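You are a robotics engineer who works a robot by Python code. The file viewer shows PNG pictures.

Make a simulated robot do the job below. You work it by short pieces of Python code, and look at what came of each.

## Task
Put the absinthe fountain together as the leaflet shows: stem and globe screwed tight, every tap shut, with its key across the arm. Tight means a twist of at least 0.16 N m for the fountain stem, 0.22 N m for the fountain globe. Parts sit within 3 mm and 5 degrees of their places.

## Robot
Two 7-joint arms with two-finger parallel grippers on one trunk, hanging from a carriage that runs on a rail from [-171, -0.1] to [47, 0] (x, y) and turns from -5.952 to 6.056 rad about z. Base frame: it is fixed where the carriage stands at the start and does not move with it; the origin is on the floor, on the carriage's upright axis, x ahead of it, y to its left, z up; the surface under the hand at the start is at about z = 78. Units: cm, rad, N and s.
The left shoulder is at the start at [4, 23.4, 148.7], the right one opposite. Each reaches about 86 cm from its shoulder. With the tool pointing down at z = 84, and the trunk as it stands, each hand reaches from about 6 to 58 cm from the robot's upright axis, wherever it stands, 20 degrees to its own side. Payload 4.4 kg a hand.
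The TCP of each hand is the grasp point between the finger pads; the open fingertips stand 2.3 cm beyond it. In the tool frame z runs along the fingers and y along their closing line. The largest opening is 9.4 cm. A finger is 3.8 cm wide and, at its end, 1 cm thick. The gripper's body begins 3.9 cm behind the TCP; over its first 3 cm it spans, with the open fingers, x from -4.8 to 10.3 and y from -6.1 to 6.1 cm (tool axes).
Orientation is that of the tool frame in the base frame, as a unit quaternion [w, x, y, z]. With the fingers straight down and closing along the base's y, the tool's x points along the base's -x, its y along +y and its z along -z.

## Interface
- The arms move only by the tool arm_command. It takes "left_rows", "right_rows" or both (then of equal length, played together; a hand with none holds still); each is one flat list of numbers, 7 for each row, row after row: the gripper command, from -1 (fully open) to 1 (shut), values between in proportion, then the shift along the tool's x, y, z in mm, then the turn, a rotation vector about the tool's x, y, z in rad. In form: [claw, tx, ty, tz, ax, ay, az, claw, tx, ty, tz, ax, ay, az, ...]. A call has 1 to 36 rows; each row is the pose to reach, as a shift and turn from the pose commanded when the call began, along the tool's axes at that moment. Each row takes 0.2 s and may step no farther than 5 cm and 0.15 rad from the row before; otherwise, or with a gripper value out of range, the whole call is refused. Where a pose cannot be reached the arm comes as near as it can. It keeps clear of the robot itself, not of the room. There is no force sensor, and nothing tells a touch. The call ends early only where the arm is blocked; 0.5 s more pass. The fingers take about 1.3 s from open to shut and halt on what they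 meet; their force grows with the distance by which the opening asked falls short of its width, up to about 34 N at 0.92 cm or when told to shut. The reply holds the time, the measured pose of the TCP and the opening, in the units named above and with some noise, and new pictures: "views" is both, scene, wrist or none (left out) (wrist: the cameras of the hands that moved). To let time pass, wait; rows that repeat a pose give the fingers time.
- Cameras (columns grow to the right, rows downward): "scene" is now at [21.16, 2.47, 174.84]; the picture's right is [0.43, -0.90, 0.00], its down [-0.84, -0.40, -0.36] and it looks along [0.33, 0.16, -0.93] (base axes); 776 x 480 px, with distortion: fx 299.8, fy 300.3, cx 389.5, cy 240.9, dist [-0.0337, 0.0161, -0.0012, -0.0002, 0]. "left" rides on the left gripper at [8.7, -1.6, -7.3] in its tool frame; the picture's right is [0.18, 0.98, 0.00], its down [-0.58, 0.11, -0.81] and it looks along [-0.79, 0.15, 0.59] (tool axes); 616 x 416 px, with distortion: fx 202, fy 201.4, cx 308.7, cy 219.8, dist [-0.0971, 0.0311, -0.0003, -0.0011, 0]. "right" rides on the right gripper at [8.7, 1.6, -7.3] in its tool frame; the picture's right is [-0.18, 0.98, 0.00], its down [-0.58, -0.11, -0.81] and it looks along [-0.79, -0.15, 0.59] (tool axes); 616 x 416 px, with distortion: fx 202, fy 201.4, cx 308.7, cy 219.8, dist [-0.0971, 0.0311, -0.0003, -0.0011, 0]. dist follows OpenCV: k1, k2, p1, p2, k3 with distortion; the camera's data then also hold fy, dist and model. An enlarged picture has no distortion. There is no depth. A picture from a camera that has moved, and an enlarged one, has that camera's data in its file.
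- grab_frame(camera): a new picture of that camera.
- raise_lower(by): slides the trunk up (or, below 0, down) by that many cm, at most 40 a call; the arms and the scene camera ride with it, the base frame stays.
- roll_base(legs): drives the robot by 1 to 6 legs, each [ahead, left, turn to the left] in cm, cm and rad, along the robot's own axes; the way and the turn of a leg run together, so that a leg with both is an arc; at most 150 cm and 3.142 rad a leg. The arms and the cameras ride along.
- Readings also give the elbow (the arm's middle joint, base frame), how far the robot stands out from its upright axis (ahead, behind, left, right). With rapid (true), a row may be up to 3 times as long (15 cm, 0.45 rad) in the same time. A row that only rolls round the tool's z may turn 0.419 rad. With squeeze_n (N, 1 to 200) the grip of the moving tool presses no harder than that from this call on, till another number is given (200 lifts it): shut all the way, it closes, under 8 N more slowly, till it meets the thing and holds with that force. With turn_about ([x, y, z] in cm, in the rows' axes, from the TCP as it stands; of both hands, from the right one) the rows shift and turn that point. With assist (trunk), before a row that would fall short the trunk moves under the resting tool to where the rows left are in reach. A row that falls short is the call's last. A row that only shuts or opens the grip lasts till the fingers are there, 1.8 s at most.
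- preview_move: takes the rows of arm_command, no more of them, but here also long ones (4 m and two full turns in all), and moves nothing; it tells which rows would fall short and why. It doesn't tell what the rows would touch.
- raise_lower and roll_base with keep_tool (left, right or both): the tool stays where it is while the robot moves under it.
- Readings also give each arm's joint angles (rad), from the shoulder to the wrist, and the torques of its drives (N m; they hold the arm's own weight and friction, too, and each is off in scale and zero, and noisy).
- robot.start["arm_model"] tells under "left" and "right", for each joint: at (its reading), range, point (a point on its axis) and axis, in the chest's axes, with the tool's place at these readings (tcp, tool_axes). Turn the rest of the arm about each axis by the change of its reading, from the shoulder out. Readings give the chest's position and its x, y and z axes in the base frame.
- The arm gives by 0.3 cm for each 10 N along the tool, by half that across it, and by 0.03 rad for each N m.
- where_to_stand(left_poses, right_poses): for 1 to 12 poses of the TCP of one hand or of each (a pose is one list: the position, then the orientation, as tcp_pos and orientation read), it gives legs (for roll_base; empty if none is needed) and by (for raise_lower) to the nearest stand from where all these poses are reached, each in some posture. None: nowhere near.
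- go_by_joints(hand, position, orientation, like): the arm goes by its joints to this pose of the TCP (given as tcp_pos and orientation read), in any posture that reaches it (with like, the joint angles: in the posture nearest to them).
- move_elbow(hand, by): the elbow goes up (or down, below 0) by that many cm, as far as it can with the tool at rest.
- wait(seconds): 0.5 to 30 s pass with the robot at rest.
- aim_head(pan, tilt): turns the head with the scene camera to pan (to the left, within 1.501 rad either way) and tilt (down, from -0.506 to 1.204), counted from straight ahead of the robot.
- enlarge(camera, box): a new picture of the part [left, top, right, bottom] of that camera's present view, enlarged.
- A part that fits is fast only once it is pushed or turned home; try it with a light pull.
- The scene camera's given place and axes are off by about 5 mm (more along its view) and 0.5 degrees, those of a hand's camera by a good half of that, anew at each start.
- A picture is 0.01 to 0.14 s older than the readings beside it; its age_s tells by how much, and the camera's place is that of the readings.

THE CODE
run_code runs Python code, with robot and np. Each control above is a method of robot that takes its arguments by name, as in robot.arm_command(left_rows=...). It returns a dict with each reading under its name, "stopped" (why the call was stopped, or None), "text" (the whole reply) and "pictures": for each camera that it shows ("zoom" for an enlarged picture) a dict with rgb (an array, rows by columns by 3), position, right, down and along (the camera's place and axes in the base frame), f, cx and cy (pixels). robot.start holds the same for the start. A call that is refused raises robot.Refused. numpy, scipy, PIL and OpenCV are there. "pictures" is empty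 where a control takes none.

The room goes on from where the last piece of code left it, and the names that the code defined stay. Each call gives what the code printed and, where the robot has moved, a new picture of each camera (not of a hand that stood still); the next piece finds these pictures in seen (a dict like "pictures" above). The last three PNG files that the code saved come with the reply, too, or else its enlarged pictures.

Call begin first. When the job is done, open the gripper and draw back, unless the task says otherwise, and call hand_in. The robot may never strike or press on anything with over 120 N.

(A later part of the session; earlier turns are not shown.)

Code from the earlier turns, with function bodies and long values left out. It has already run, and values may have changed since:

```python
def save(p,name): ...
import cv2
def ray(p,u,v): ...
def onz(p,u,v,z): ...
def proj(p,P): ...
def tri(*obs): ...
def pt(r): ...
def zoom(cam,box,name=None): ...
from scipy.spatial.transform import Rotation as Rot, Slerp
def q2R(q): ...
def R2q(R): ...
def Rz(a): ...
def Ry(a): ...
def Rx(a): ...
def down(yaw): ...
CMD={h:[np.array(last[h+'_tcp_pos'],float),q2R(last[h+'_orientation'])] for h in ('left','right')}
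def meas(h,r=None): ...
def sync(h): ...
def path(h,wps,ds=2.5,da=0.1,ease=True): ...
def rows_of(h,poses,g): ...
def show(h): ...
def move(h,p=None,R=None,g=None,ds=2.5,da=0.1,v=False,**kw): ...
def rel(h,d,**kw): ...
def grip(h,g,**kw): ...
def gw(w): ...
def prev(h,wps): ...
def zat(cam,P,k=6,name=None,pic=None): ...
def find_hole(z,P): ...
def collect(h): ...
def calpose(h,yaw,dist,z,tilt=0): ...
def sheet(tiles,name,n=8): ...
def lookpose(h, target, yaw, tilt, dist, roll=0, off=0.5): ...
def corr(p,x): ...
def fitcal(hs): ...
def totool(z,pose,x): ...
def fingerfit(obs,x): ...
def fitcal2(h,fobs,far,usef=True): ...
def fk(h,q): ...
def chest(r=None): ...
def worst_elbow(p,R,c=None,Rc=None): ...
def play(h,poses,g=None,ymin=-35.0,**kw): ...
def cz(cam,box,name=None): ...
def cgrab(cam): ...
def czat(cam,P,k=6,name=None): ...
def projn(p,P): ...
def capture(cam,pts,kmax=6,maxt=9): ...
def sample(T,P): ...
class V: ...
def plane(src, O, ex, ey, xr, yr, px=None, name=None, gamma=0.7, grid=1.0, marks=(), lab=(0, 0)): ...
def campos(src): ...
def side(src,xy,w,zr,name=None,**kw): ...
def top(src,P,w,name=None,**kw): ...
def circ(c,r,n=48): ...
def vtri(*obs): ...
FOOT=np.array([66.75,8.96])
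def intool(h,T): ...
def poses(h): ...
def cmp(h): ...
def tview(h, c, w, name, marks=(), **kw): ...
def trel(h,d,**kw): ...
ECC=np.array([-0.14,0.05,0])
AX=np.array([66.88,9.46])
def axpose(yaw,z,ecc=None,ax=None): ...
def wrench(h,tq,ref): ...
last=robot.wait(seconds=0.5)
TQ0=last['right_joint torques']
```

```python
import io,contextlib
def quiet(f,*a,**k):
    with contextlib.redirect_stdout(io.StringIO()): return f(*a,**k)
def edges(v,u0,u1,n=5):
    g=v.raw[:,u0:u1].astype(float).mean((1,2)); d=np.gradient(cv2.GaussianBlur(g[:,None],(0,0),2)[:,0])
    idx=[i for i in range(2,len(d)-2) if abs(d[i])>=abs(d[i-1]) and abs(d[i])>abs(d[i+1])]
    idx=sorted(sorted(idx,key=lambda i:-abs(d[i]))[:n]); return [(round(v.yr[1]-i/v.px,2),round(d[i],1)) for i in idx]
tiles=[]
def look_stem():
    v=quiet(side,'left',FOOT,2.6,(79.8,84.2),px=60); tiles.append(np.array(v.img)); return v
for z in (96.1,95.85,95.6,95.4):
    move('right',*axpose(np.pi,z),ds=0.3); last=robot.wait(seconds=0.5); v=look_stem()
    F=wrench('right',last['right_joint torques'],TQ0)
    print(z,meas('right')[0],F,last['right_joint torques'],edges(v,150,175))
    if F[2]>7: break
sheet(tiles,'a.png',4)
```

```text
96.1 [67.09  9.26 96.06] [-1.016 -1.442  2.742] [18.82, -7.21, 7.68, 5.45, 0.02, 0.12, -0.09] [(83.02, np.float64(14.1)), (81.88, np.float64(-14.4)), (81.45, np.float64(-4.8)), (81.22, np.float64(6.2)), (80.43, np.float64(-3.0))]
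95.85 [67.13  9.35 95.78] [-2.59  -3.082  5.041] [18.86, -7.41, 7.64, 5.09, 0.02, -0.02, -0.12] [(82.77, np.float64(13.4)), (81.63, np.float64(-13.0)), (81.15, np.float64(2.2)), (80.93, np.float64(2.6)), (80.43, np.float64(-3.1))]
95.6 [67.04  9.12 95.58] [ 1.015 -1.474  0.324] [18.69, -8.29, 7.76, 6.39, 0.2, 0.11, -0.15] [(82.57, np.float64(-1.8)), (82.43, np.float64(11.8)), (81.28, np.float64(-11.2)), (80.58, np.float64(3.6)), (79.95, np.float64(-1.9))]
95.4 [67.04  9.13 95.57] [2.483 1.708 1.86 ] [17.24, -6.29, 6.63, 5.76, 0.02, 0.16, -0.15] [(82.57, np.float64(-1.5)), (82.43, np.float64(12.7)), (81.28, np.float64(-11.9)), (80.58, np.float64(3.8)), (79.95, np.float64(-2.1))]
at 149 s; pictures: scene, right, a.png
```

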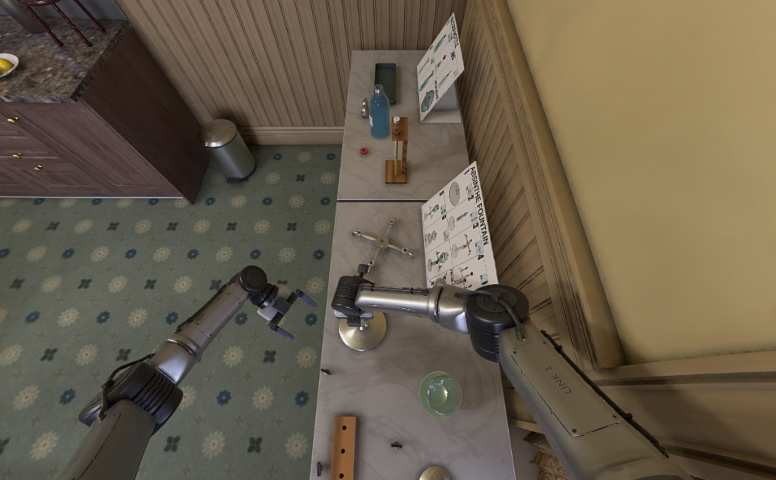

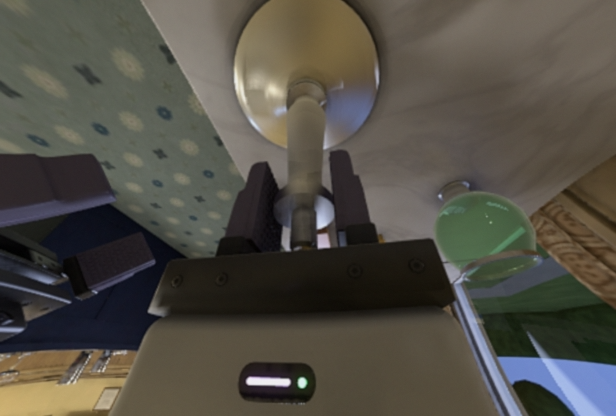

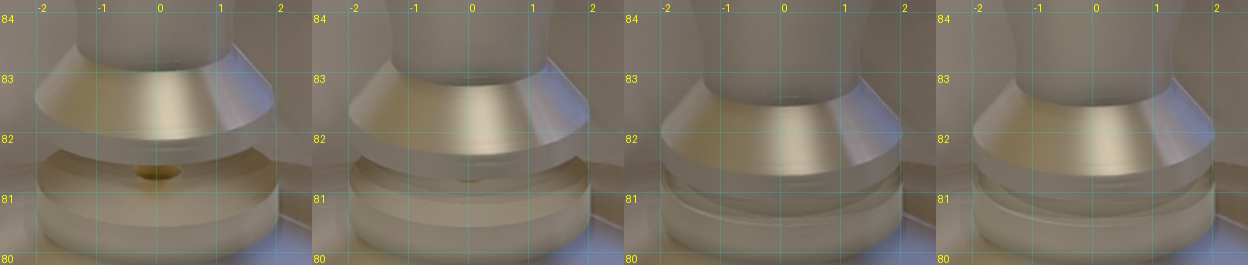

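```python
tiles=[]; yaw=np.pi; zc=95.45
def cone(v):
    e=edges(v,150,175,4); return [(float(a),float(b)) for a,b in e]
for i in range(4):
    yaw-=0.5
    play('right',[axpose(yaw+0.5-0.5*k/4,zc) for k in range(1,5)]); t1=last['right_joint torques'][6]
    last=robot.wait(seconds=0.5); v=look_stem()
    print(round(yaw,2),meas('right')[0],t1,last['right_joint torques'],cone(v))
sheet(tiles,'a.png',4); show('right')
```

```text
2.64 [67.07  9.21 95.48] -0.14 [19.67, -7.37, 7.25, 5.34, -0.21, 0.23, -0.17] [(82.33, 12.4), (81.18, -13.3), (80.48, 3.7), (79.88, -1.9)]
2.14 [67.02  9.22 95.47] -0.1 [19.19, -8.53, 7.49, 6.34, -0.24, 0.53, -0.07] [(82.32, 13.6), (81.17, -14.8), (80.47, 4.0), (79.87, -2.0)]
1.64 [66.91  9.13 95.41] -0.09 [18.29, -7.89, 7.07, 7.09, -0.33, 0.65, -0.08] [(82.32, 12.7), (81.17, -14.0), (80.45, 4.0), (79.87, -2.0)]
1.14 [66.83  9.12 95.57] -0.15 [17.64, -7.97, 6.62, 7.14, -0.28, 0.48, -0.05] [(82.3, 12.8), (81.15, -14.3), (80.43, 4.1), (79.87, -1.9)]
right p [66.83  9.12 95.57] err [-0.037 -0.192  0.12 ] rerr [-0.003  0.001 -0.003] w 3.33 
   q [0.703, -0.037, -1.454, 1.089, 0.724, -1.309, 0.059] elb [53.84, -18.81, 122.44] 
   tq [17.64, -7.97, 6.62, 7.14, -0.28, 0.48, -0.05] out [52.8, 9.4, 50.3, 29.4] chest [25.22, 0.04, 150.62]
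at 156 s; pictures: scene, right, a.png
```

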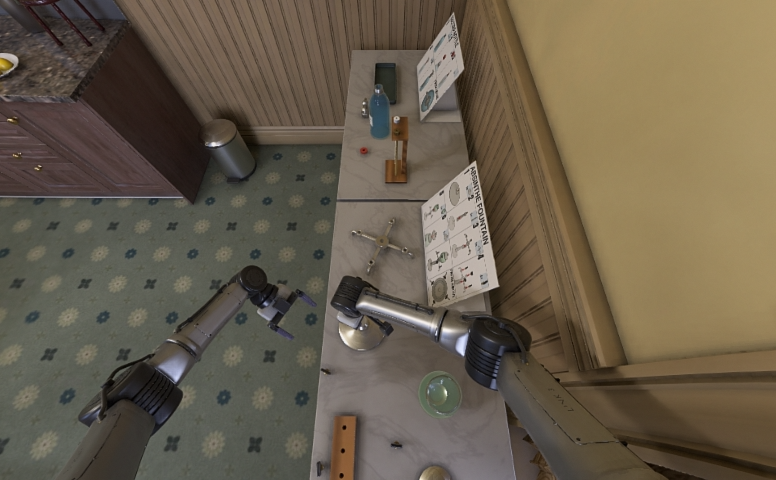

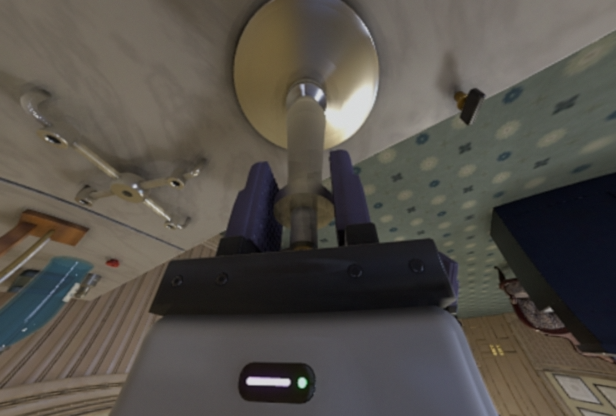

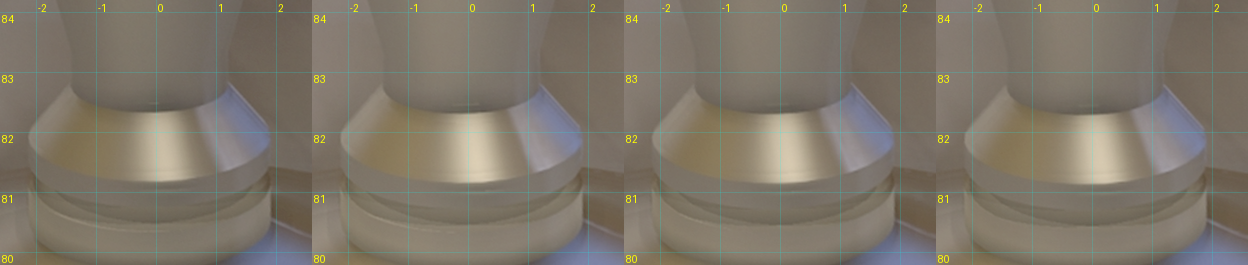

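```python
tiles=[]
def stroke(y0,y1,z0,z1,da=0.14,**kw):
    n=int(np.ceil(abs(y1-y0)/da)); play('right',[axpose(y0+(y1-y0)*k/n,z0+(z1-z0)*k/n) for k in range(1,n+1)],**kw)
for i in range(2):
    stroke(yaw,yaw-1.2,zc,zc-0.025); yaw-=1.2; zc-=0.025; t1=last['right_joint torques'][6]
    last=robot.wait(seconds=0.5); v=look_stem()
    print(round(yaw,2),meas('right')[0],t1,last['right_joint torques'],cone(v))
show('right')
grip('right',gw(5.0)); last=robot.wait(seconds=0.5); v=look_stem(); print(cone(v)); show('right')
sheet(tiles,'a.png',3)
v=tview('right',(0,0,-0.2),2.5,'b.png',marks=[circ((0,0,-0.2),1.66),(0,0,-0.2)])
vs=side('left',FOOT,4,(79,100),'c.png')
```

```text
-0.06 [66.68  9.23 95.48] -0.11 [15.61, -8.28, 4.91, 8.14, -0.29, 0.36, -0.14] [(82.28, 13.6), (81.12, -14.9), (80.42, 4.4), (79.87, -2.0)]
-1.26 [66.88  9.43 95.42] -0.06 [13.03, -9.91, 2.69, 9.12, 0.08, 0.12, -0.12] [(82.3, 12.9), (81.15, -14.1), (80.45, 4.7), (79.9, -2.1)]
right p [66.88  9.43 95.42] err [ 0.091 -0.148  0.02 ] rerr [-0.001 -0.002 -0.001] w 3.33 
   q [0.421, -0.157, -0.916, 1.082, 0.241, -1.47, 2.145] elb [46.07, -15.09, 118.15] 
   tq [13.03, -9.91, 2.69, 9.12, 0.08, 0.12, -0.12] out [52.9, 9.4, 50.3, 30.0] chest [25.23, 0.08, 150.57]
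[(82.3, 12.4), (81.15, -13.8), (80.45, 4.6), (79.9, -2.0)]
right p [66.94  9.47 95.36] err [ 0.151 -0.108 -0.04 ] rerr [-0.001 -0.002 -0.001] w 4.97 
   q [0.421, -0.159, -0.916, 1.079, 0.241, -1.464, 2.143] elb [46.07, -15.09, 118.15] 
   tq [13.49, -11.13, 2.73, 9.17, 0.01, 0.13, -0.12] out [52.9, 9.4, 50.3, 30.0] chest [25.23, 0.07, 150.57]
side: cam [70.184 36.86  92.826] ex [-0.993  0.122  0.   ] px 38.1
at 162 s; pictures: scene, right, a.png, b.png, c.png
```

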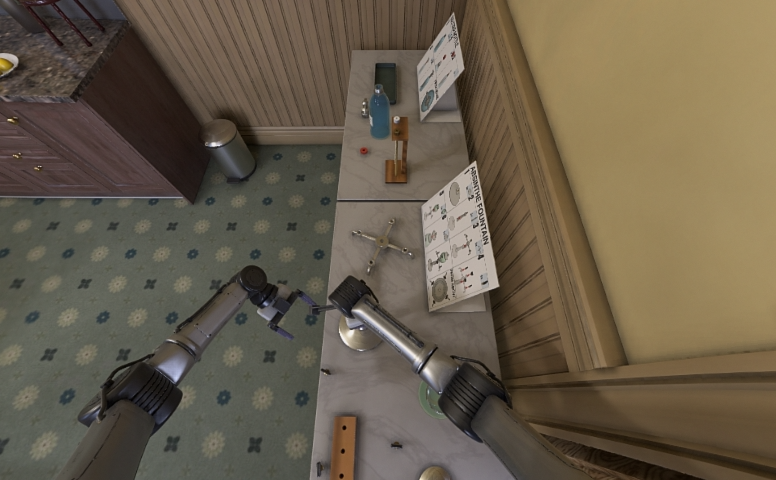

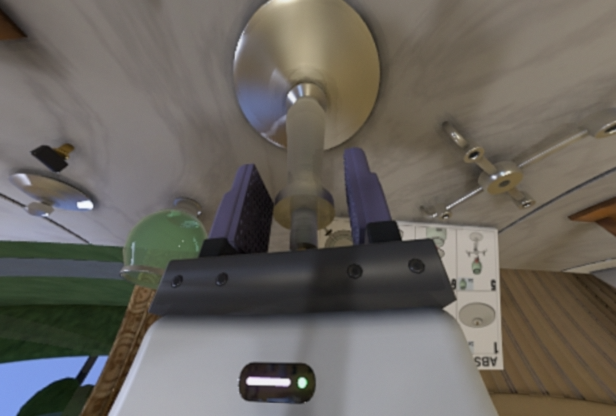

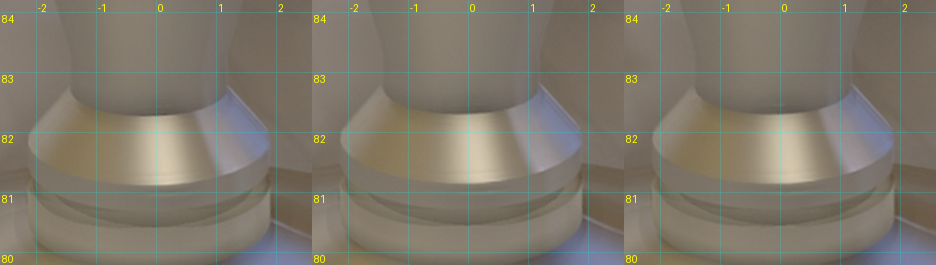

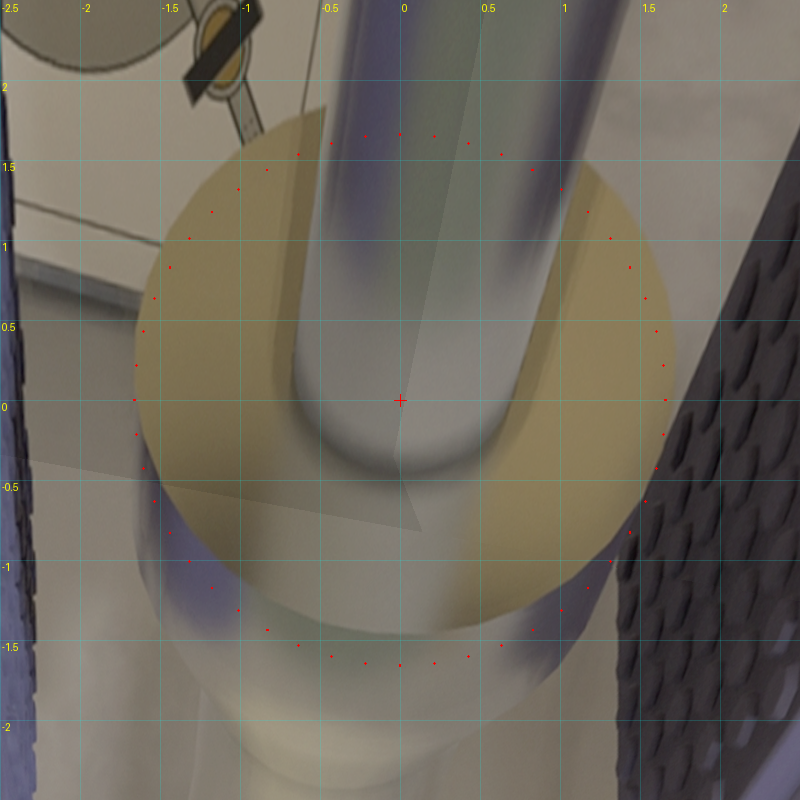

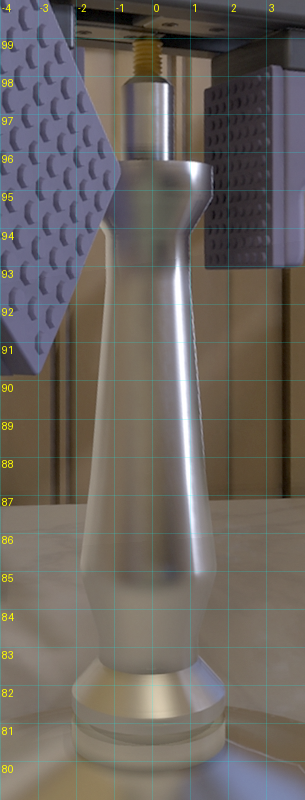

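```python
rel('right',(0,0,7),g=gw(6),ds=1.5)
move('right',None,down(0.3)); move('right',None,down(1.6))
move('left',(66,33,96))
last=robot.roll_base(legs=[[8,0,0]],keep_tool='both'); show('right'); show('left')
last=robot.raise_lower(by=-2,keep_tool='both'); show('right'); show('left'); sync('left'); sync('right')
RL45=down(-np.pi/2)@Ry(-np.pi/4); print(RL45)
prev('left',[((66.9,24,88),RL45),((66.9,14.4,85),RL45),((66.9,14.4,82),RL45)])
```

```text
right p [ 66.69   9.3  102.46] err [-0.099 -0.278  0.06 ] rerr [-0.001 -0.004  0.002] w 5.97 
   q [0.764, 0.072, -1.593, 1.552, 0.763, -1.489, -0.07] elb [63.48, -22.64, 123.58] 
   tq [15.07, -7.08, 7.02, 6.81, 0.03, 0.15, -0.1] out [44.8, 9.4, 57.6, 30.2] chest [33.1, 0.01, 150.61]
left p [65.96 32.94 96.13] err [-0.04 -0.06  0.13] rerr [ 0.    -0.004  0.001] w 9.39 
   q [0.262, 0.831, -0.827, 1.295, 1.752, -1.361, -2.115] elb [45.87, 49.71, 124.87] 
   tq [9.41, 11.19, 6.4, 3.43, 0.65, -0.42, -0.01] out [44.8, 9.4, 57.6, 30.2] chest [33.1, 0.01, 150.61]
right p [ 66.76   9.32 102.5 ] err [-0.029 -0.258  0.1  ] rerr [-0.001 -0.004  0.002] w 5.97 
   q [0.784, 0.077, -1.58, 1.6, 0.78, -1.531, -0.052] elb [63.89, -23.25, 121.96] 
   tq [14.23, -7.03, 7.06, 6.93, 0.0, 0.21, -0.18] out [44.7, 9.4, 58.5, 30.3] chest [33.2, 0.15, 148.76]
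left p [66.02 32.95 96.16] err [ 0.02 -0.05  0.16] rerr [ 0.001 -0.004  0.002] w 9.39 
   q [0.255, 0.867, -0.813, 1.367, 1.761, -1.367, -2.07] elb [45.31, 50.54, 124.26] 
   tq [9.86, 11.58, 6.41, 3.52, 0.68, -0.44, -0.06] out [44.7, 9.4, 58.5, 30.3] chest [33.2, 0.15, 148.76]
[[-0.     1.     0.   ]
 [ 0.707  0.    -0.707]
 [-0.707  0.    -0.707]]
every row is in reach
at 176 s; pictures: scene, right, left
```

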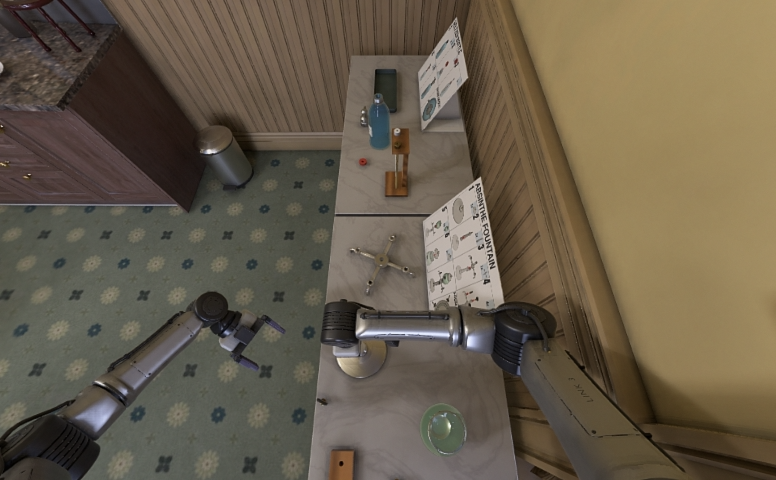

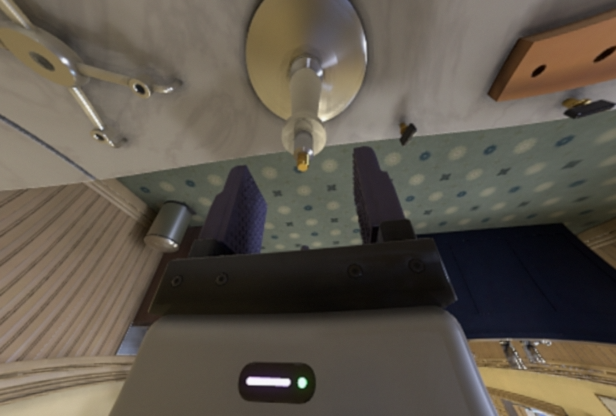

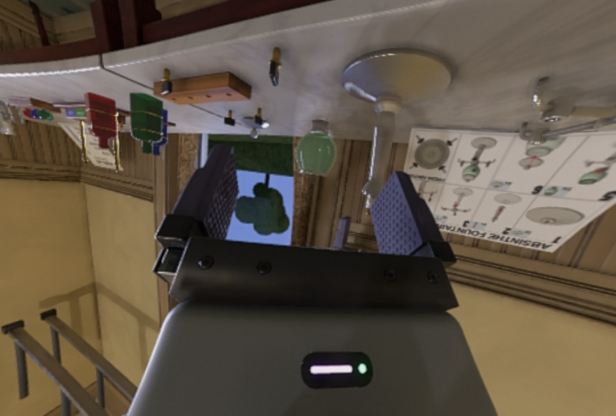

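```python
move('left',(66.9,24,88),RL45,g=gw(6)); move('left',(66.9,14.4,84.7),ds=1.5); last=robot.wait(seconds=0.5); show('left'); cmp('left')
vs=side('left',(66.9,9.2),9,(76,88),'a.png')
vr=top('right',(66.9,9.3,81.2),10,'b.png')
```

```text
left p [66.78 14.41 84.68] err [-0.12  0.01 -0.02] rerr [ 0.002 -0.003 -0.   ] w 6.0 
   q [0.157, 0.501, -0.873, 1.251, 1.496, -0.784, -1.614] elb [44.36, 39.43, 115.51] 
   tq [7.67, 5.52, 4.49, 5.42, 0.49, -0.08, -0.02] out [39.7, 9.4, 47.7, 30.3] chest [33.18, -0.03, 148.7]
   cam [66.806 14.368 84.721] [ 0.002 -0.002 -0.007]
   read [66.78 14.41 84.68] [ 0.002 -0.003 -0.   ]
   fk [66.771 14.329 84.667] [ 0.001 -0.001 -0.004]
   cmd [66.9 14.4 84.7] [0. 0. 0.]
side: cam [65.027 25.523 83.763] ex [-0.993 -0.114  0.   ] px 50.0
top: cam [ 65.192   1.149 109.422] px 40.0
at 181 s; pictures: scene, left, a.png, b.png
```

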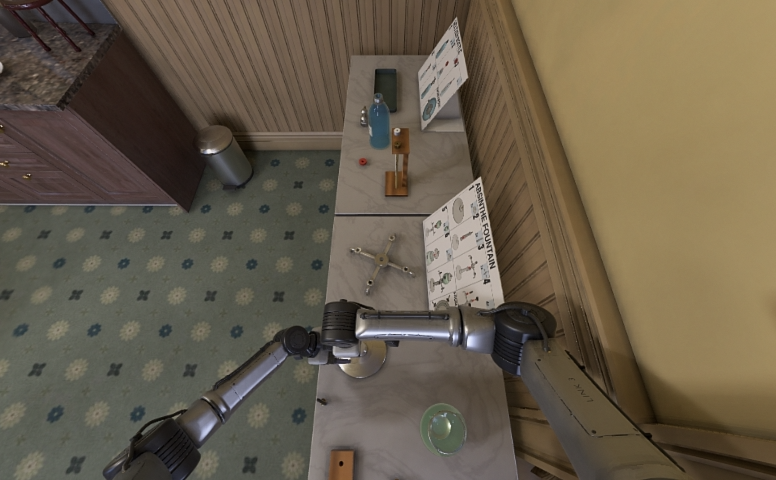

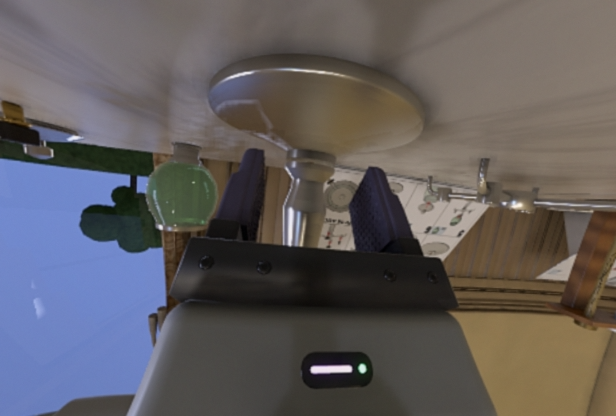

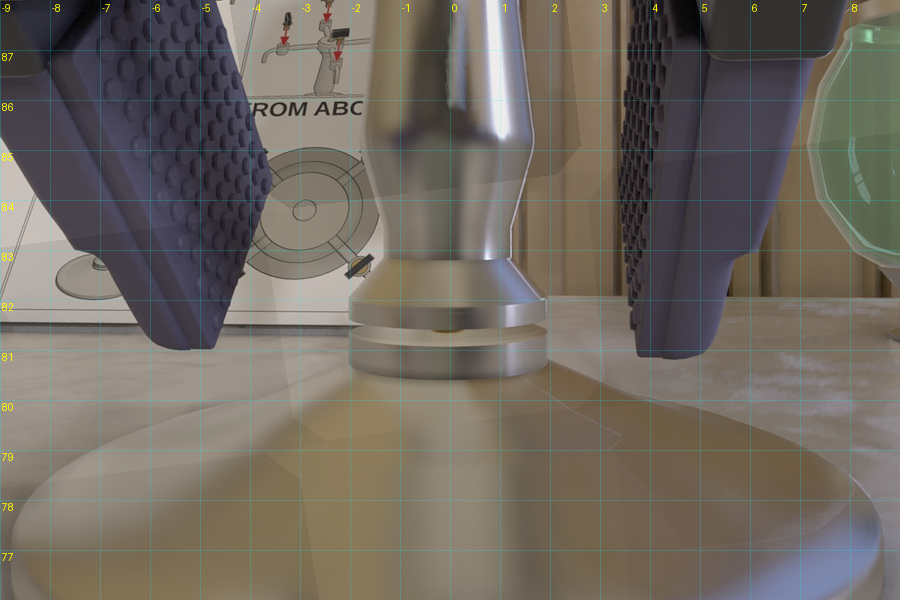

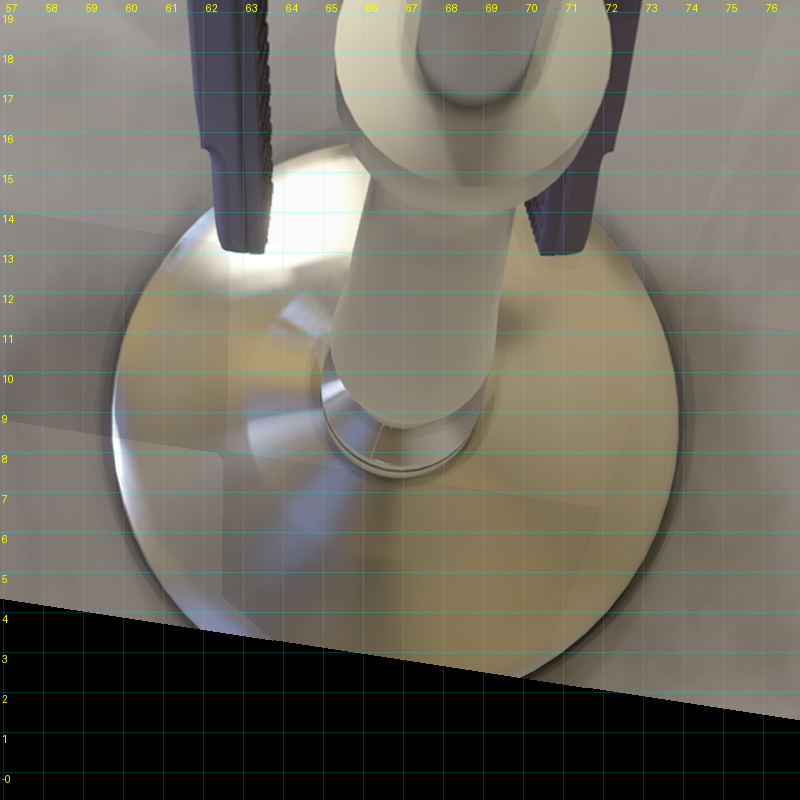

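```python
def wrench6(h,tq,ref,at=(0,0,0)):
    p,R,pts,axs=fk(h,last[h+'_joint angles']); c0,Rc=chest(); p=p+R@np.array(at,float)
    J=np.cross(axs,(p-pts)/100); d=np.array(tq)-np.array(ref); w=1/np.array([.6,.6,.4,.4,.08,.08,.03])
    return Rc@np.linalg.lstsq(J*w[:,None],-d*w,rcond=None)[0]
move('left',(66.95,14.4,83.0),ds=0.8); last=robot.wait(seconds=0.5); TL0=last['left_joint torques']; print(meas('left')[0],TL0)
for z in np.arange(82.7,81.2,-0.15):
    move('left',(66.95,14.4,z)); last=robot.wait(seconds=0.5)
    F=wrench6('left',last['left_joint torques'],TL0,(1.9,0,2.3)); print(round(z,2),meas('left')[0],last['left_joint torques'],F)
    if F[2]>7 or meas('left')[0][2]-z>0.35: break
vs=side('left',(66.9,9.2),6,(78,85),'a.png')
```

```text
[66.85 14.38 82.94] [8.1, 5.08, 4.19, 5.29, 0.47, -0.11, 0.02]
82.7 [66.84 14.49 82.64] [7.99, 5.01, 4.04, 5.31, 0.47, -0.11, 0.02] [0.023 0.233 0.304]
82.55 [66.82 14.47 82.59] [8.35, 4.53, 4.07, 5.33, 0.48, -0.11, 0.0] [-0.174  0.627  0.459]
82.4 [66.98 14.32 82.37] [8.2, 4.65, 4.09, 5.1, 0.47, -0.11, 0.01] [-0.096  0.465  0.612]
82.25 [66.85 14.34 82.1 ] [7.84, 4.51, 3.84, 5.23, 0.43, -0.14, 0.05] [0.209 0.725 1.093]
82.1 [66.87 14.34 82.09] [6.46, 4.52, 2.96, 3.9, 0.06, 0.0, 0.0] [-0.224  1.592  6.776]
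81.95 [66.87 14.35 82.09] [6.25, 4.99, 2.99, 2.93, -0.24, 0.26, -0.02] [-1.285  1.291 10.064]
side: cam [65.178 25.532 81.194] ex [-0.994 -0.105  0.   ] px 75.0
at 189 s; pictures: scene, left, a.png
```

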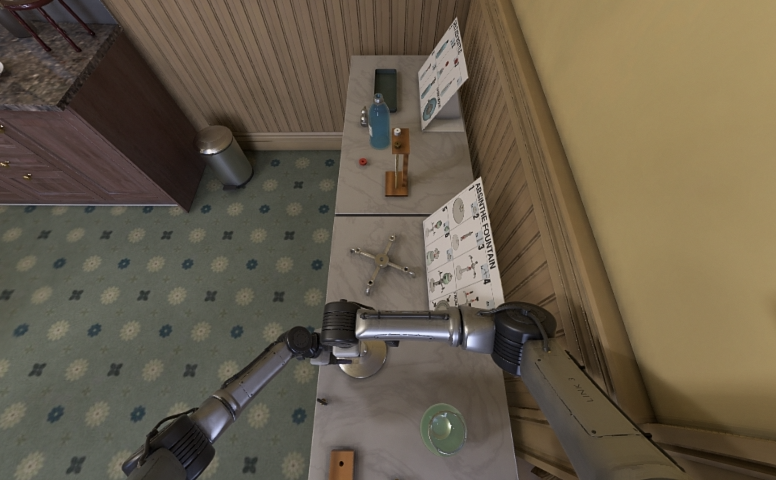

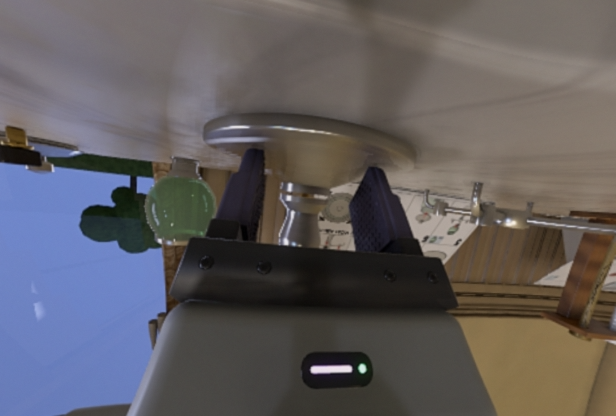

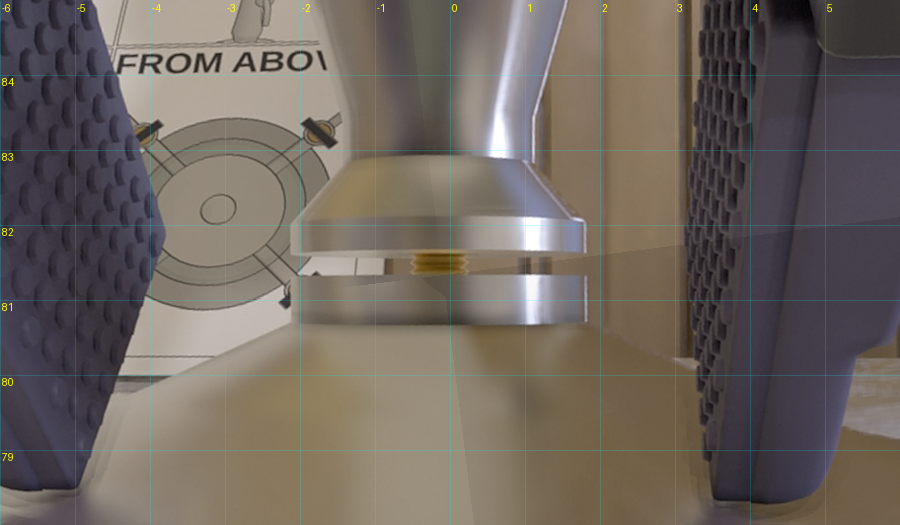

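```python
ECC=np.zeros(3); AX=np.array([66.93,9.55])
move('right',(*AX,102),down(0.16)); move('right',(*AX,95.7),ds=1.2); last=robot.wait(seconds=0.5); show('right')
v=tview('right',(0,0,0.1),2.5,'a.png',marks=[circ((0,0,0.1),1.68),(0,0,0.1)])
stroke(0.16,3.3,95.7,95.7); last=robot.wait(seconds=0.5); show('right')
v=tview('right',(0,0,0.1),2.5,'b.png',marks=[circ((0,0,0.1),1.68),(0,0,0.1)])
```

```text
right p [66.9   9.74 95.75] err [-0.03  0.19  0.05] rerr [0.002 0.    0.004] w 5.97 
   q [0.468, 0.009, -1.278, 1.401, 0.45, -1.539, 1.073] elb [54.96, -20.47, 115.38] 
   tq [11.8, -8.43, 4.78, 8.82, 0.02, 0.17, -0.09] out [39.1, 9.4, 45.7, 29.8] chest [33.14, 0.04, 148.54]
right p [66.9   9.71 95.65] err [-0.03  0.16 -0.05] rerr [-0.     0.002  0.004] w 5.97 
   q [0.97, -0.017, -1.969, 1.403, 0.986, -1.159, -1.623] elb [67.55, -19.57, 126.4] 
   tq [15.49, -5.67, 7.49, 5.05, -0.03, 0.18, -0.07] out [45.5, 9.4, 45.8, 29.9] chest [33.14, 0.04, 148.5]
at 201 s; pictures: scene, right, a.png, b.png
```

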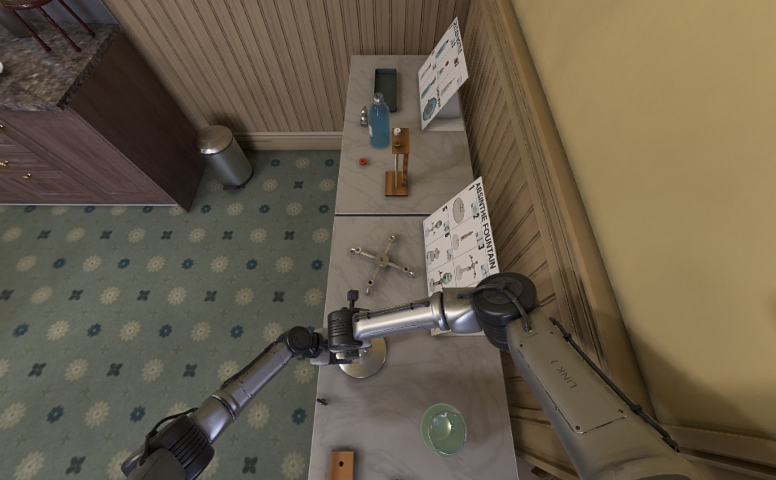

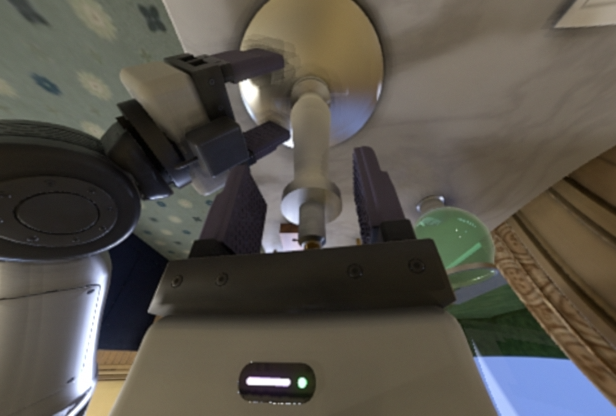

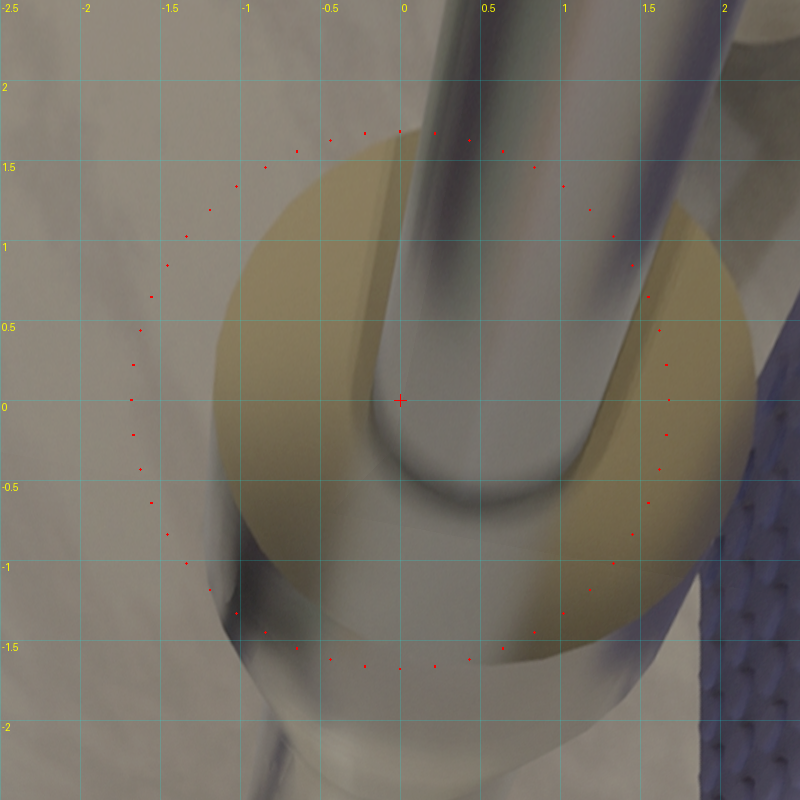

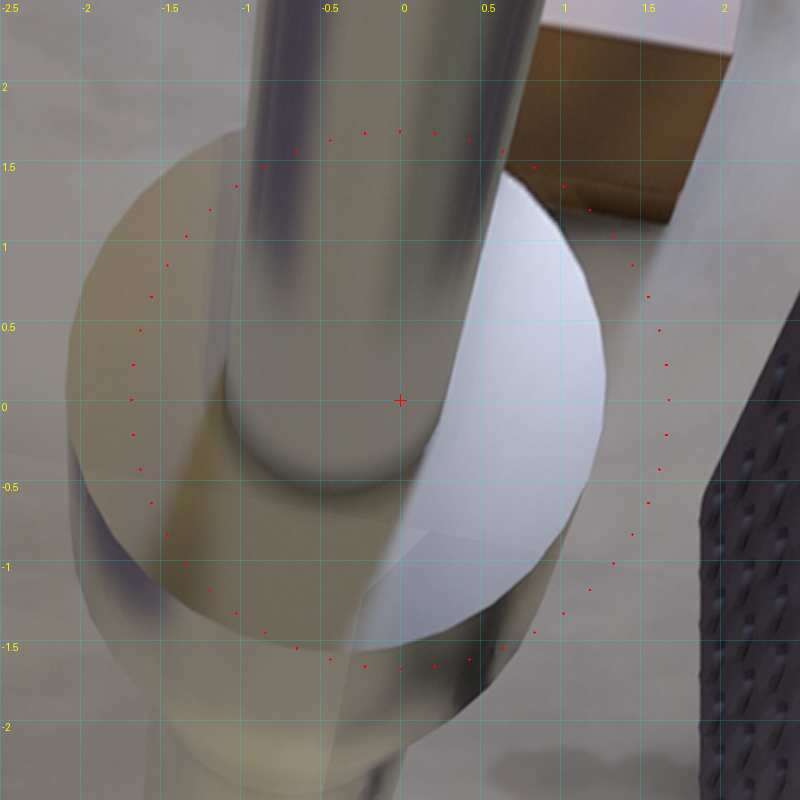

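```python
AX=np.array([66.96,9.09]); zc=95.6
move('right',*axpose(3.3,zc)); grip('right',gw(4.0)); grip('right',1,squeeze_n=12); last=robot.wait(seconds=0.5); show('right')
tiles=[]
def look_gap(xy=(67.05,9.2),zr=(80.4,82.6),w=2.3):
    v=quiet(side,'left',xy,w,zr,px=130); tiles.append(np.array(v.img)); return v
def gap(v): return [(float(a),float(b)) for a,b in edges(v,100,160,4)]
print(gap(look_gap())); yaw=3.3
for i in range(3):
    stroke(yaw,yaw-1.5,zc,zc-0.03); yaw-=1.5; zc-=0.03; t1=last['right_joint torques'][6]
    last=robot.wait(seconds=0.5); v=look_gap()
    print(round(yaw,2),meas('right')[0],t1,last['right_joint torques'],gap(v),last['left_joint torques'])
sheet(tiles,'a.png',2); show('right')
```

```text
right p [66.88  9.15 95.53] err [-0.08  0.06 -0.07] rerr [ 0.004 -0.002  0.004] w 3.34 
   q [0.969, -0.005, -1.97, 1.414, 0.977, -1.154, -1.621] elb [67.61, -19.77, 126.34] 
   tq [16.15, -4.79, 7.32, 4.74, -0.01, -0.06, -0.13] out [45.5, 9.4, 45.8, 30.0] chest [33.13, 0.05, 148.5]
[(81.67, 6.9), (81.34, -6.5), (80.85, -1.3), (80.68, 2.7)]
1.8 [66.88  9.13 95.51] -0.17 [14.53, -5.05, 6.38, 6.48, -0.15, -0.16, -0.21] [(81.64, 6.7), (81.35, -5.9), (80.82, -1.1), (80.68, 2.5)] [5.99, 4.96, 2.93, 2.81, -0.25, 0.17, -0.05]
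0.3 [66.86  9.14 95.48] -0.08 [13.53, -6.4, 6.1, 8.14, -0.4, 0.13, -0.11] [(81.61, 6.7), (81.35, -7.4), (80.82, -1.4), (80.68, 2.9)] [5.61, 5.03, 2.68, 2.74, -0.27, 0.07, -0.03]
-1.2 [66.9   9.1  95.48] -0.03 [9.9, -11.37, 2.18, 9.76, 0.1, 0.47, -0.16] [(81.56, 6.1), (81.34, -6.4), (80.85, -1.3), (80.68, 2.7)] [6.05, 4.7, 2.8, 3.11, -0.18, 0.16, -0.04]
right p [66.9   9.1  95.48] err [-0.06  0.01 -0.03] rerr [ 0.002 -0.001 -0.001] w 3.31 
   q [0.229, -0.099, -0.934, 1.407, 0.126, -1.623, 2.143] elb [47.51, -17.22, 113.04] 
   tq [9.9, -11.37, 2.18, 9.76, 0.1, 0.47, -0.16] out [39.3, 9.4, 45.7, 29.7] chest [33.12, -0.02, 148.77]
at 213 s; pictures: scene, right, a.png
```

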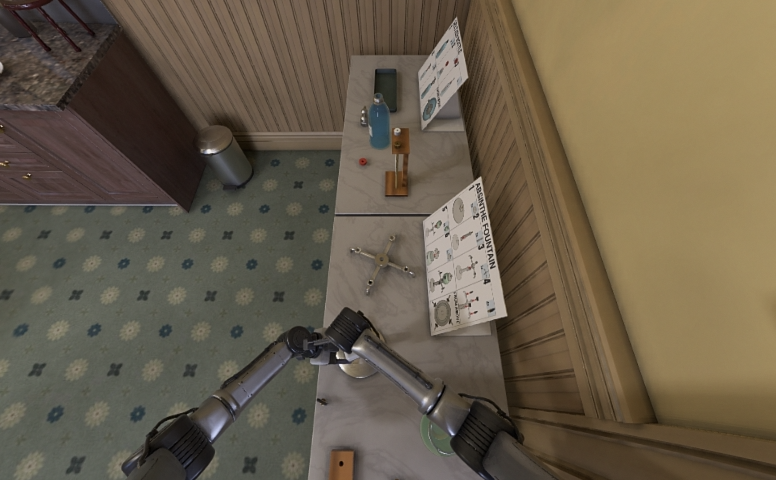

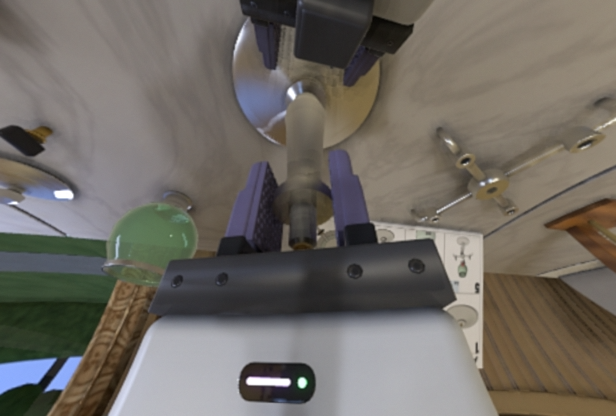

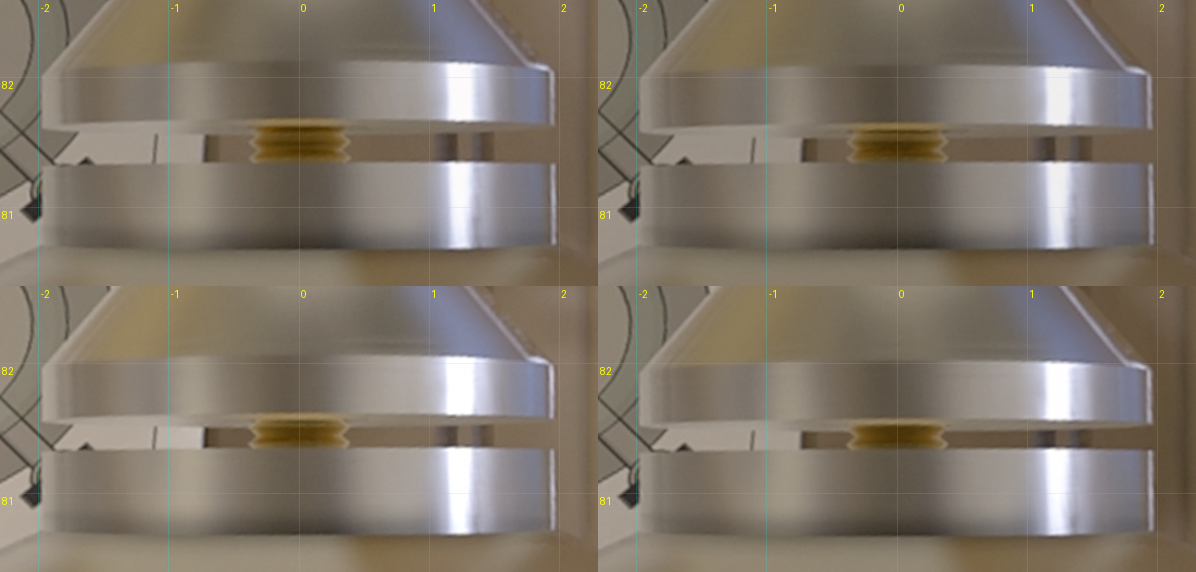

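```python
tiles=[]
def regrasp(y_to,wopen=5.2,sq=12,wpre=4.0):
    global yaw
    grip('right',gw(wopen)); stroke(yaw,y_to,zc,zc,da=0.2); yaw=y_to
    grip('right',gw(wpre)); grip('right',1,squeeze_n=sq)
def turn(d,look=True,da=0.14,gapf=None):
    global yaw,zc,last
    stroke(yaw,yaw-d,zc,zc-0.02*d,da=da); yaw-=d; zc-=0.02*d; t1=last['right_joint torques'][6]
    last=robot.wait(seconds=0.5)
    print(round(yaw,2),meas('right')[0],t1,last['right_joint torques'][3:],last['right_gripper_width'],gap(look_gap()) if look else '',last['left_joint torques'][3:])
def stroke(y0,y1,z0,z1,da=0.14,**kw):
    n=int(np.ceil(abs(y1-y0)/da))
    if da>0.149 and (np.linalg.norm(ECC)>0 or z0!=z1): n=int(np.ceil(abs(y1-y0)/0.14))
    play('right',[axpose(y0+(y1-y0)*k/n,z0+(z1-z0)*k/n) for k in range(1,n+1)],**kw)
regrasp(3.3); turn(2.2); turn(2.2)
regrasp(3.3); turn(2.0); turn(1.3)
sheet(tiles,'a.png',2); show('right')
```

```text
1.1 [66.89  9.29 95.5 ] -0.19 [6.84, -0.39, 0.47, -0.09] 3.39 [(81.51, 5.6), (81.34, -6.1), (80.84, -1.2), (80.68, 2.7)] [2.94, -0.12, 0.03, -0.04]
-1.1 [66.97  9.36 95.4 ] -0.11 [8.99, -0.53, 0.28, -0.12] 3.39 [(81.47, 5.4), (81.35, -6.0), (80.85, -1.2), (80.68, 2.4)] [2.75, -0.23, -0.03, -0.04]
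1.3 [66.92  9.14 95.33] 0.0 [7.2, -0.44, 0.5, -0.09] 3.27 [(81.42, 5.8), (81.34, -6.1), (80.81, -1.2), (80.68, 2.5)] [3.01, -0.15, 0.03, -0.02]
-0.0 [66.9   9.26 95.3 ] -0.07 [8.17, -0.8, 0.41, -0.09] 3.27 [(81.39, 5.1), (81.34, -5.3), (80.82, -1.1), (80.68, 2.4)] [2.91, -0.17, -0.12, -0.03]
right p [66.9   9.26 95.3 ] err [-0.06   0.17  -0.056] rerr [-0.002  0.002  0.   ] w 3.27 
   q [0.459, 0.016, -1.267, 1.403, 0.442, -1.543, 1.225] elb [54.66, -20.97, 115.31] 
   tq [14.4, -7.59, 6.06, 8.17, -0.8, 0.41, -0.09] out [39.1, 9.4, 45.7, 29.9] chest [33.09, 0.04, 148.67]
at 245 s; pictures: scene, right, a.png
```

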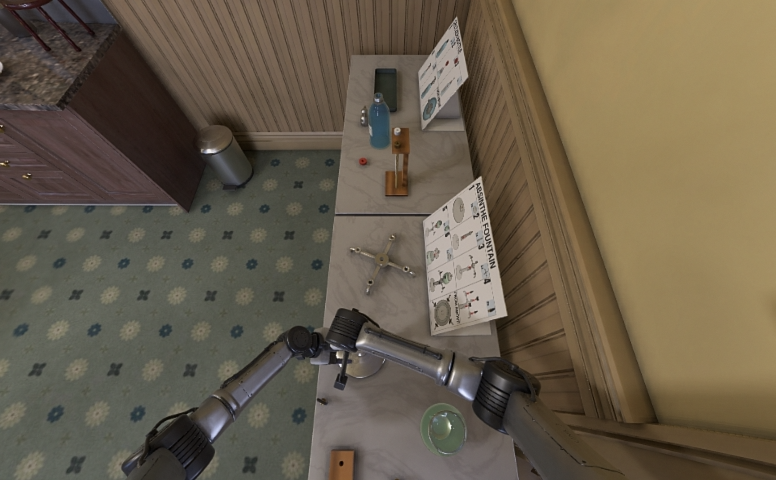

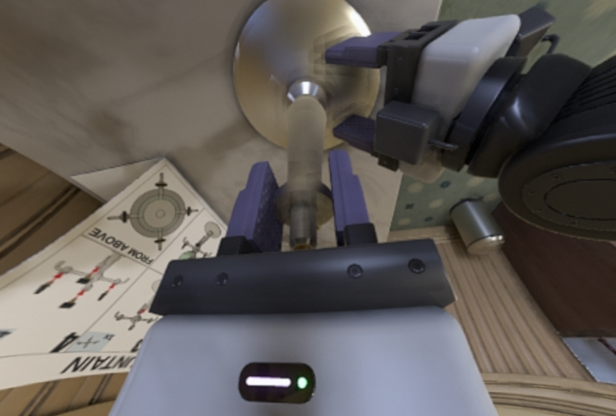

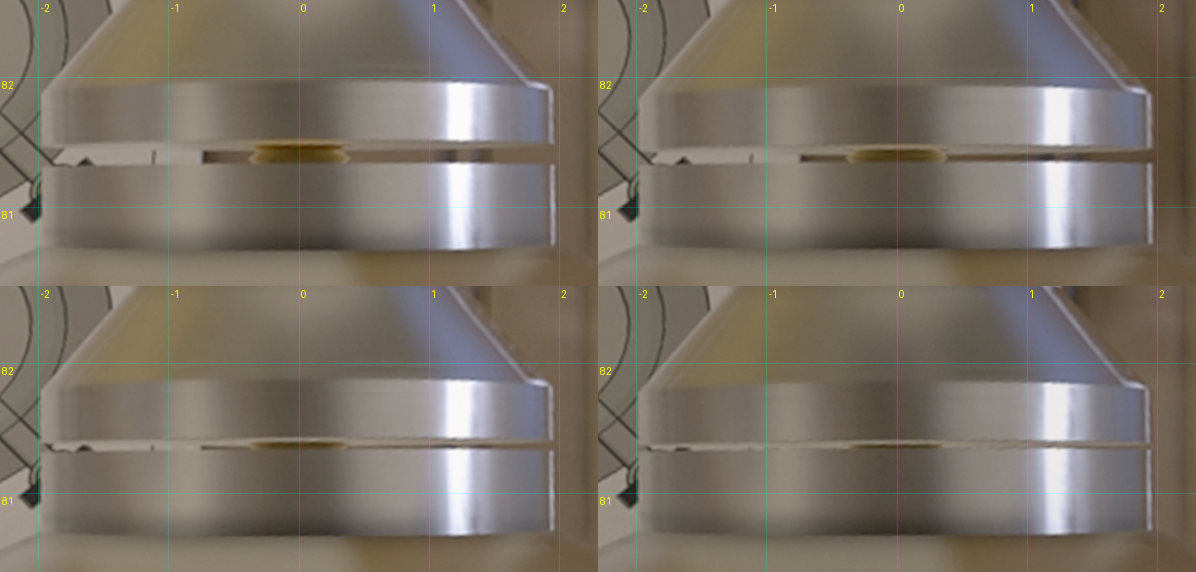

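```python
tiles=[]
def tq(n=3):
    global last
    a=[];b=[]
    for i in range(n):
        last=robot.wait(seconds=0.5); a.append(last['right_joint torques']); b.append(last['left_joint torques'])
    return np.mean(a,0),np.mean(b,0)
regrasp(3.3,sq=15)
LOG=[]
def creep(step,n,lim):
    global yaw,zc
    for i in range(n):
        stroke(yaw,yaw-step,zc,zc-0.02*step); yaw-=step; zc-=0.02*step; t1=last['right_joint torques'][6]
        a,b=tq(); R=meas('right')[1]; ye=Rot.from_matrix(R@CMD['right'][1].T).as_rotvec()[2]
        print(round(yaw,2),t1,a[4:],round(ye,3),b[3:]); LOG.append((yaw,a,b))
        if a[6]>lim: break
turn(0.7)
creep(0.14,14,0.04)
print(gap(look_gap())); sheet(tiles,'a.png',2)
```

```text
2.6 [67.07  9.22 95.31] -0.11 [6.77, 0.3, 0.39, -0.17] 3.39 [(81.38, 4.7), (81.34, -4.7), (80.84, -1.2), (80.68, 2.4)] [3.13, -0.15, 0.25, -0.01]
2.46 -0.09 [ 0.233  0.487 -0.097] 0.003 [ 3.167 -0.13   0.27  -0.033]
2.32 -0.09 [-0.123  0.397 -0.123] 0.003 [ 3.02  -0.137  0.12  -0.027]
2.18 -0.09 [-0.28   0.487 -0.073] 0.007 [ 3.017 -0.13   0.087 -0.02 ]
2.04 -0.06 [-0.19   0.493 -0.093] 0.008 [ 3.1   -0.107  0.117 -0.023]
1.9 -0.04 [-0.187  0.557 -0.087] 0.005 [ 3.153 -0.117  0.113 -0.017]
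1.76 -0.07 [-0.14   0.373 -0.087] -0.002 [ 3.057 -0.13   0.077 -0.033]
1.62 -0.08 [-0.09   0.397 -0.127] -0.001 [ 3.11  -0.133  0.077 -0.01 ]
1.48 -0.04 [-0.127  0.393 -0.133] 0.002 [ 3.063 -0.137  0.087 -0.023]
1.34 -0.06 [-0.09   0.433 -0.033] 0.001 [ 3.057 -0.147  0.077 -0.02 ]
1.2 -0.03 [-0.043  0.253  0.003] 0.001 [ 3.06  -0.137  0.087 -0.027]
1.06 0.06 [-0.123 -0.067 -0.01 ] 0.005 [ 2.903 -0.177  0.07  -0.023]
0.92 0.1 [-0.197 -0.323  0.12 ] 0.005 [ 2.757 -0.22   0.043 -0.02 ]
[(81.36, 0.8), (81.32, -0.6), (80.84, -1.2), (80.68, 2.4)]
at 282 s; pictures: scene, right, a.png
```

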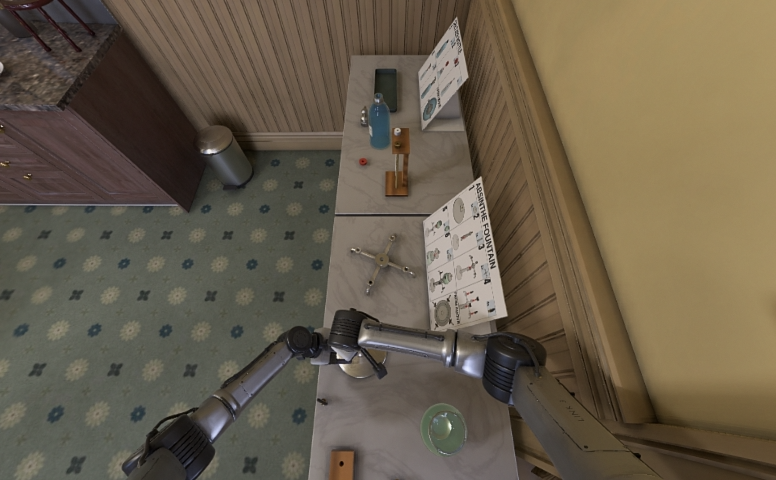

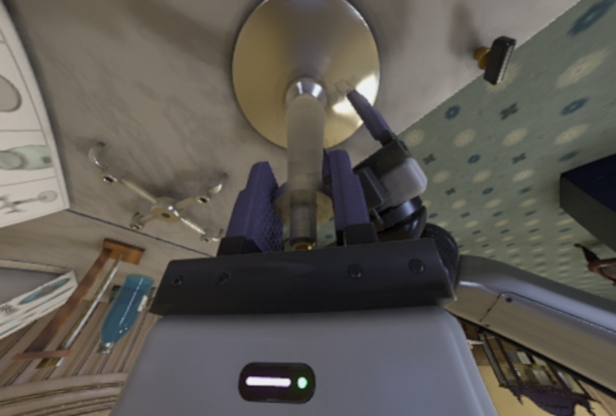

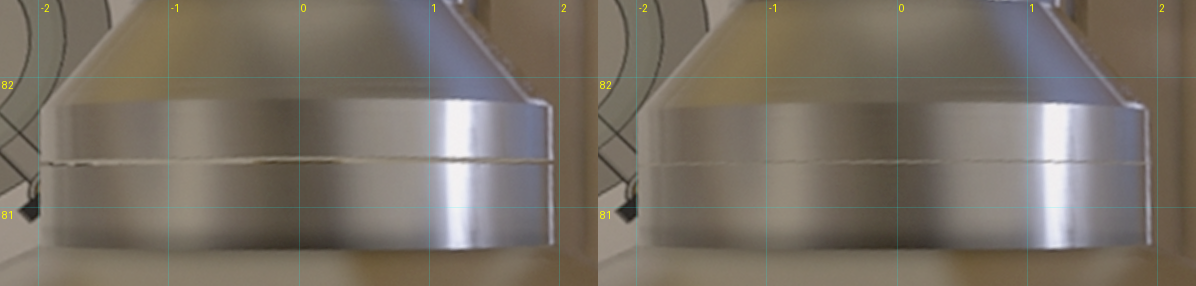

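```python
tiles=[]
print(tq(5)[0][6])
creep(0.07,6,0.17)
print(tq(6)[0][6]); print(gap(look_gap())); sheet(tiles,'a.png',1)
```

```text
0.14400000000000002
0.85 0.04 [-0.167 -0.083  0.097] 0.015 [ 2.853 -0.203  0.037 -0.013]
0.78 0.17 [-0.183 -0.067  0.15 ] 0.012 [ 2.88  -0.187  0.023 -0.02 ]
0.71 0.22 [-0.397  0.07   0.237] 0.011 [ 2.89  -0.18  -0.043 -0.017]
0.24
[(82.57, -0.5), (82.52, -0.6), (80.9, -1.2), (80.75, 3.0)]
at 294 s; pictures: scene, right, a.png
```

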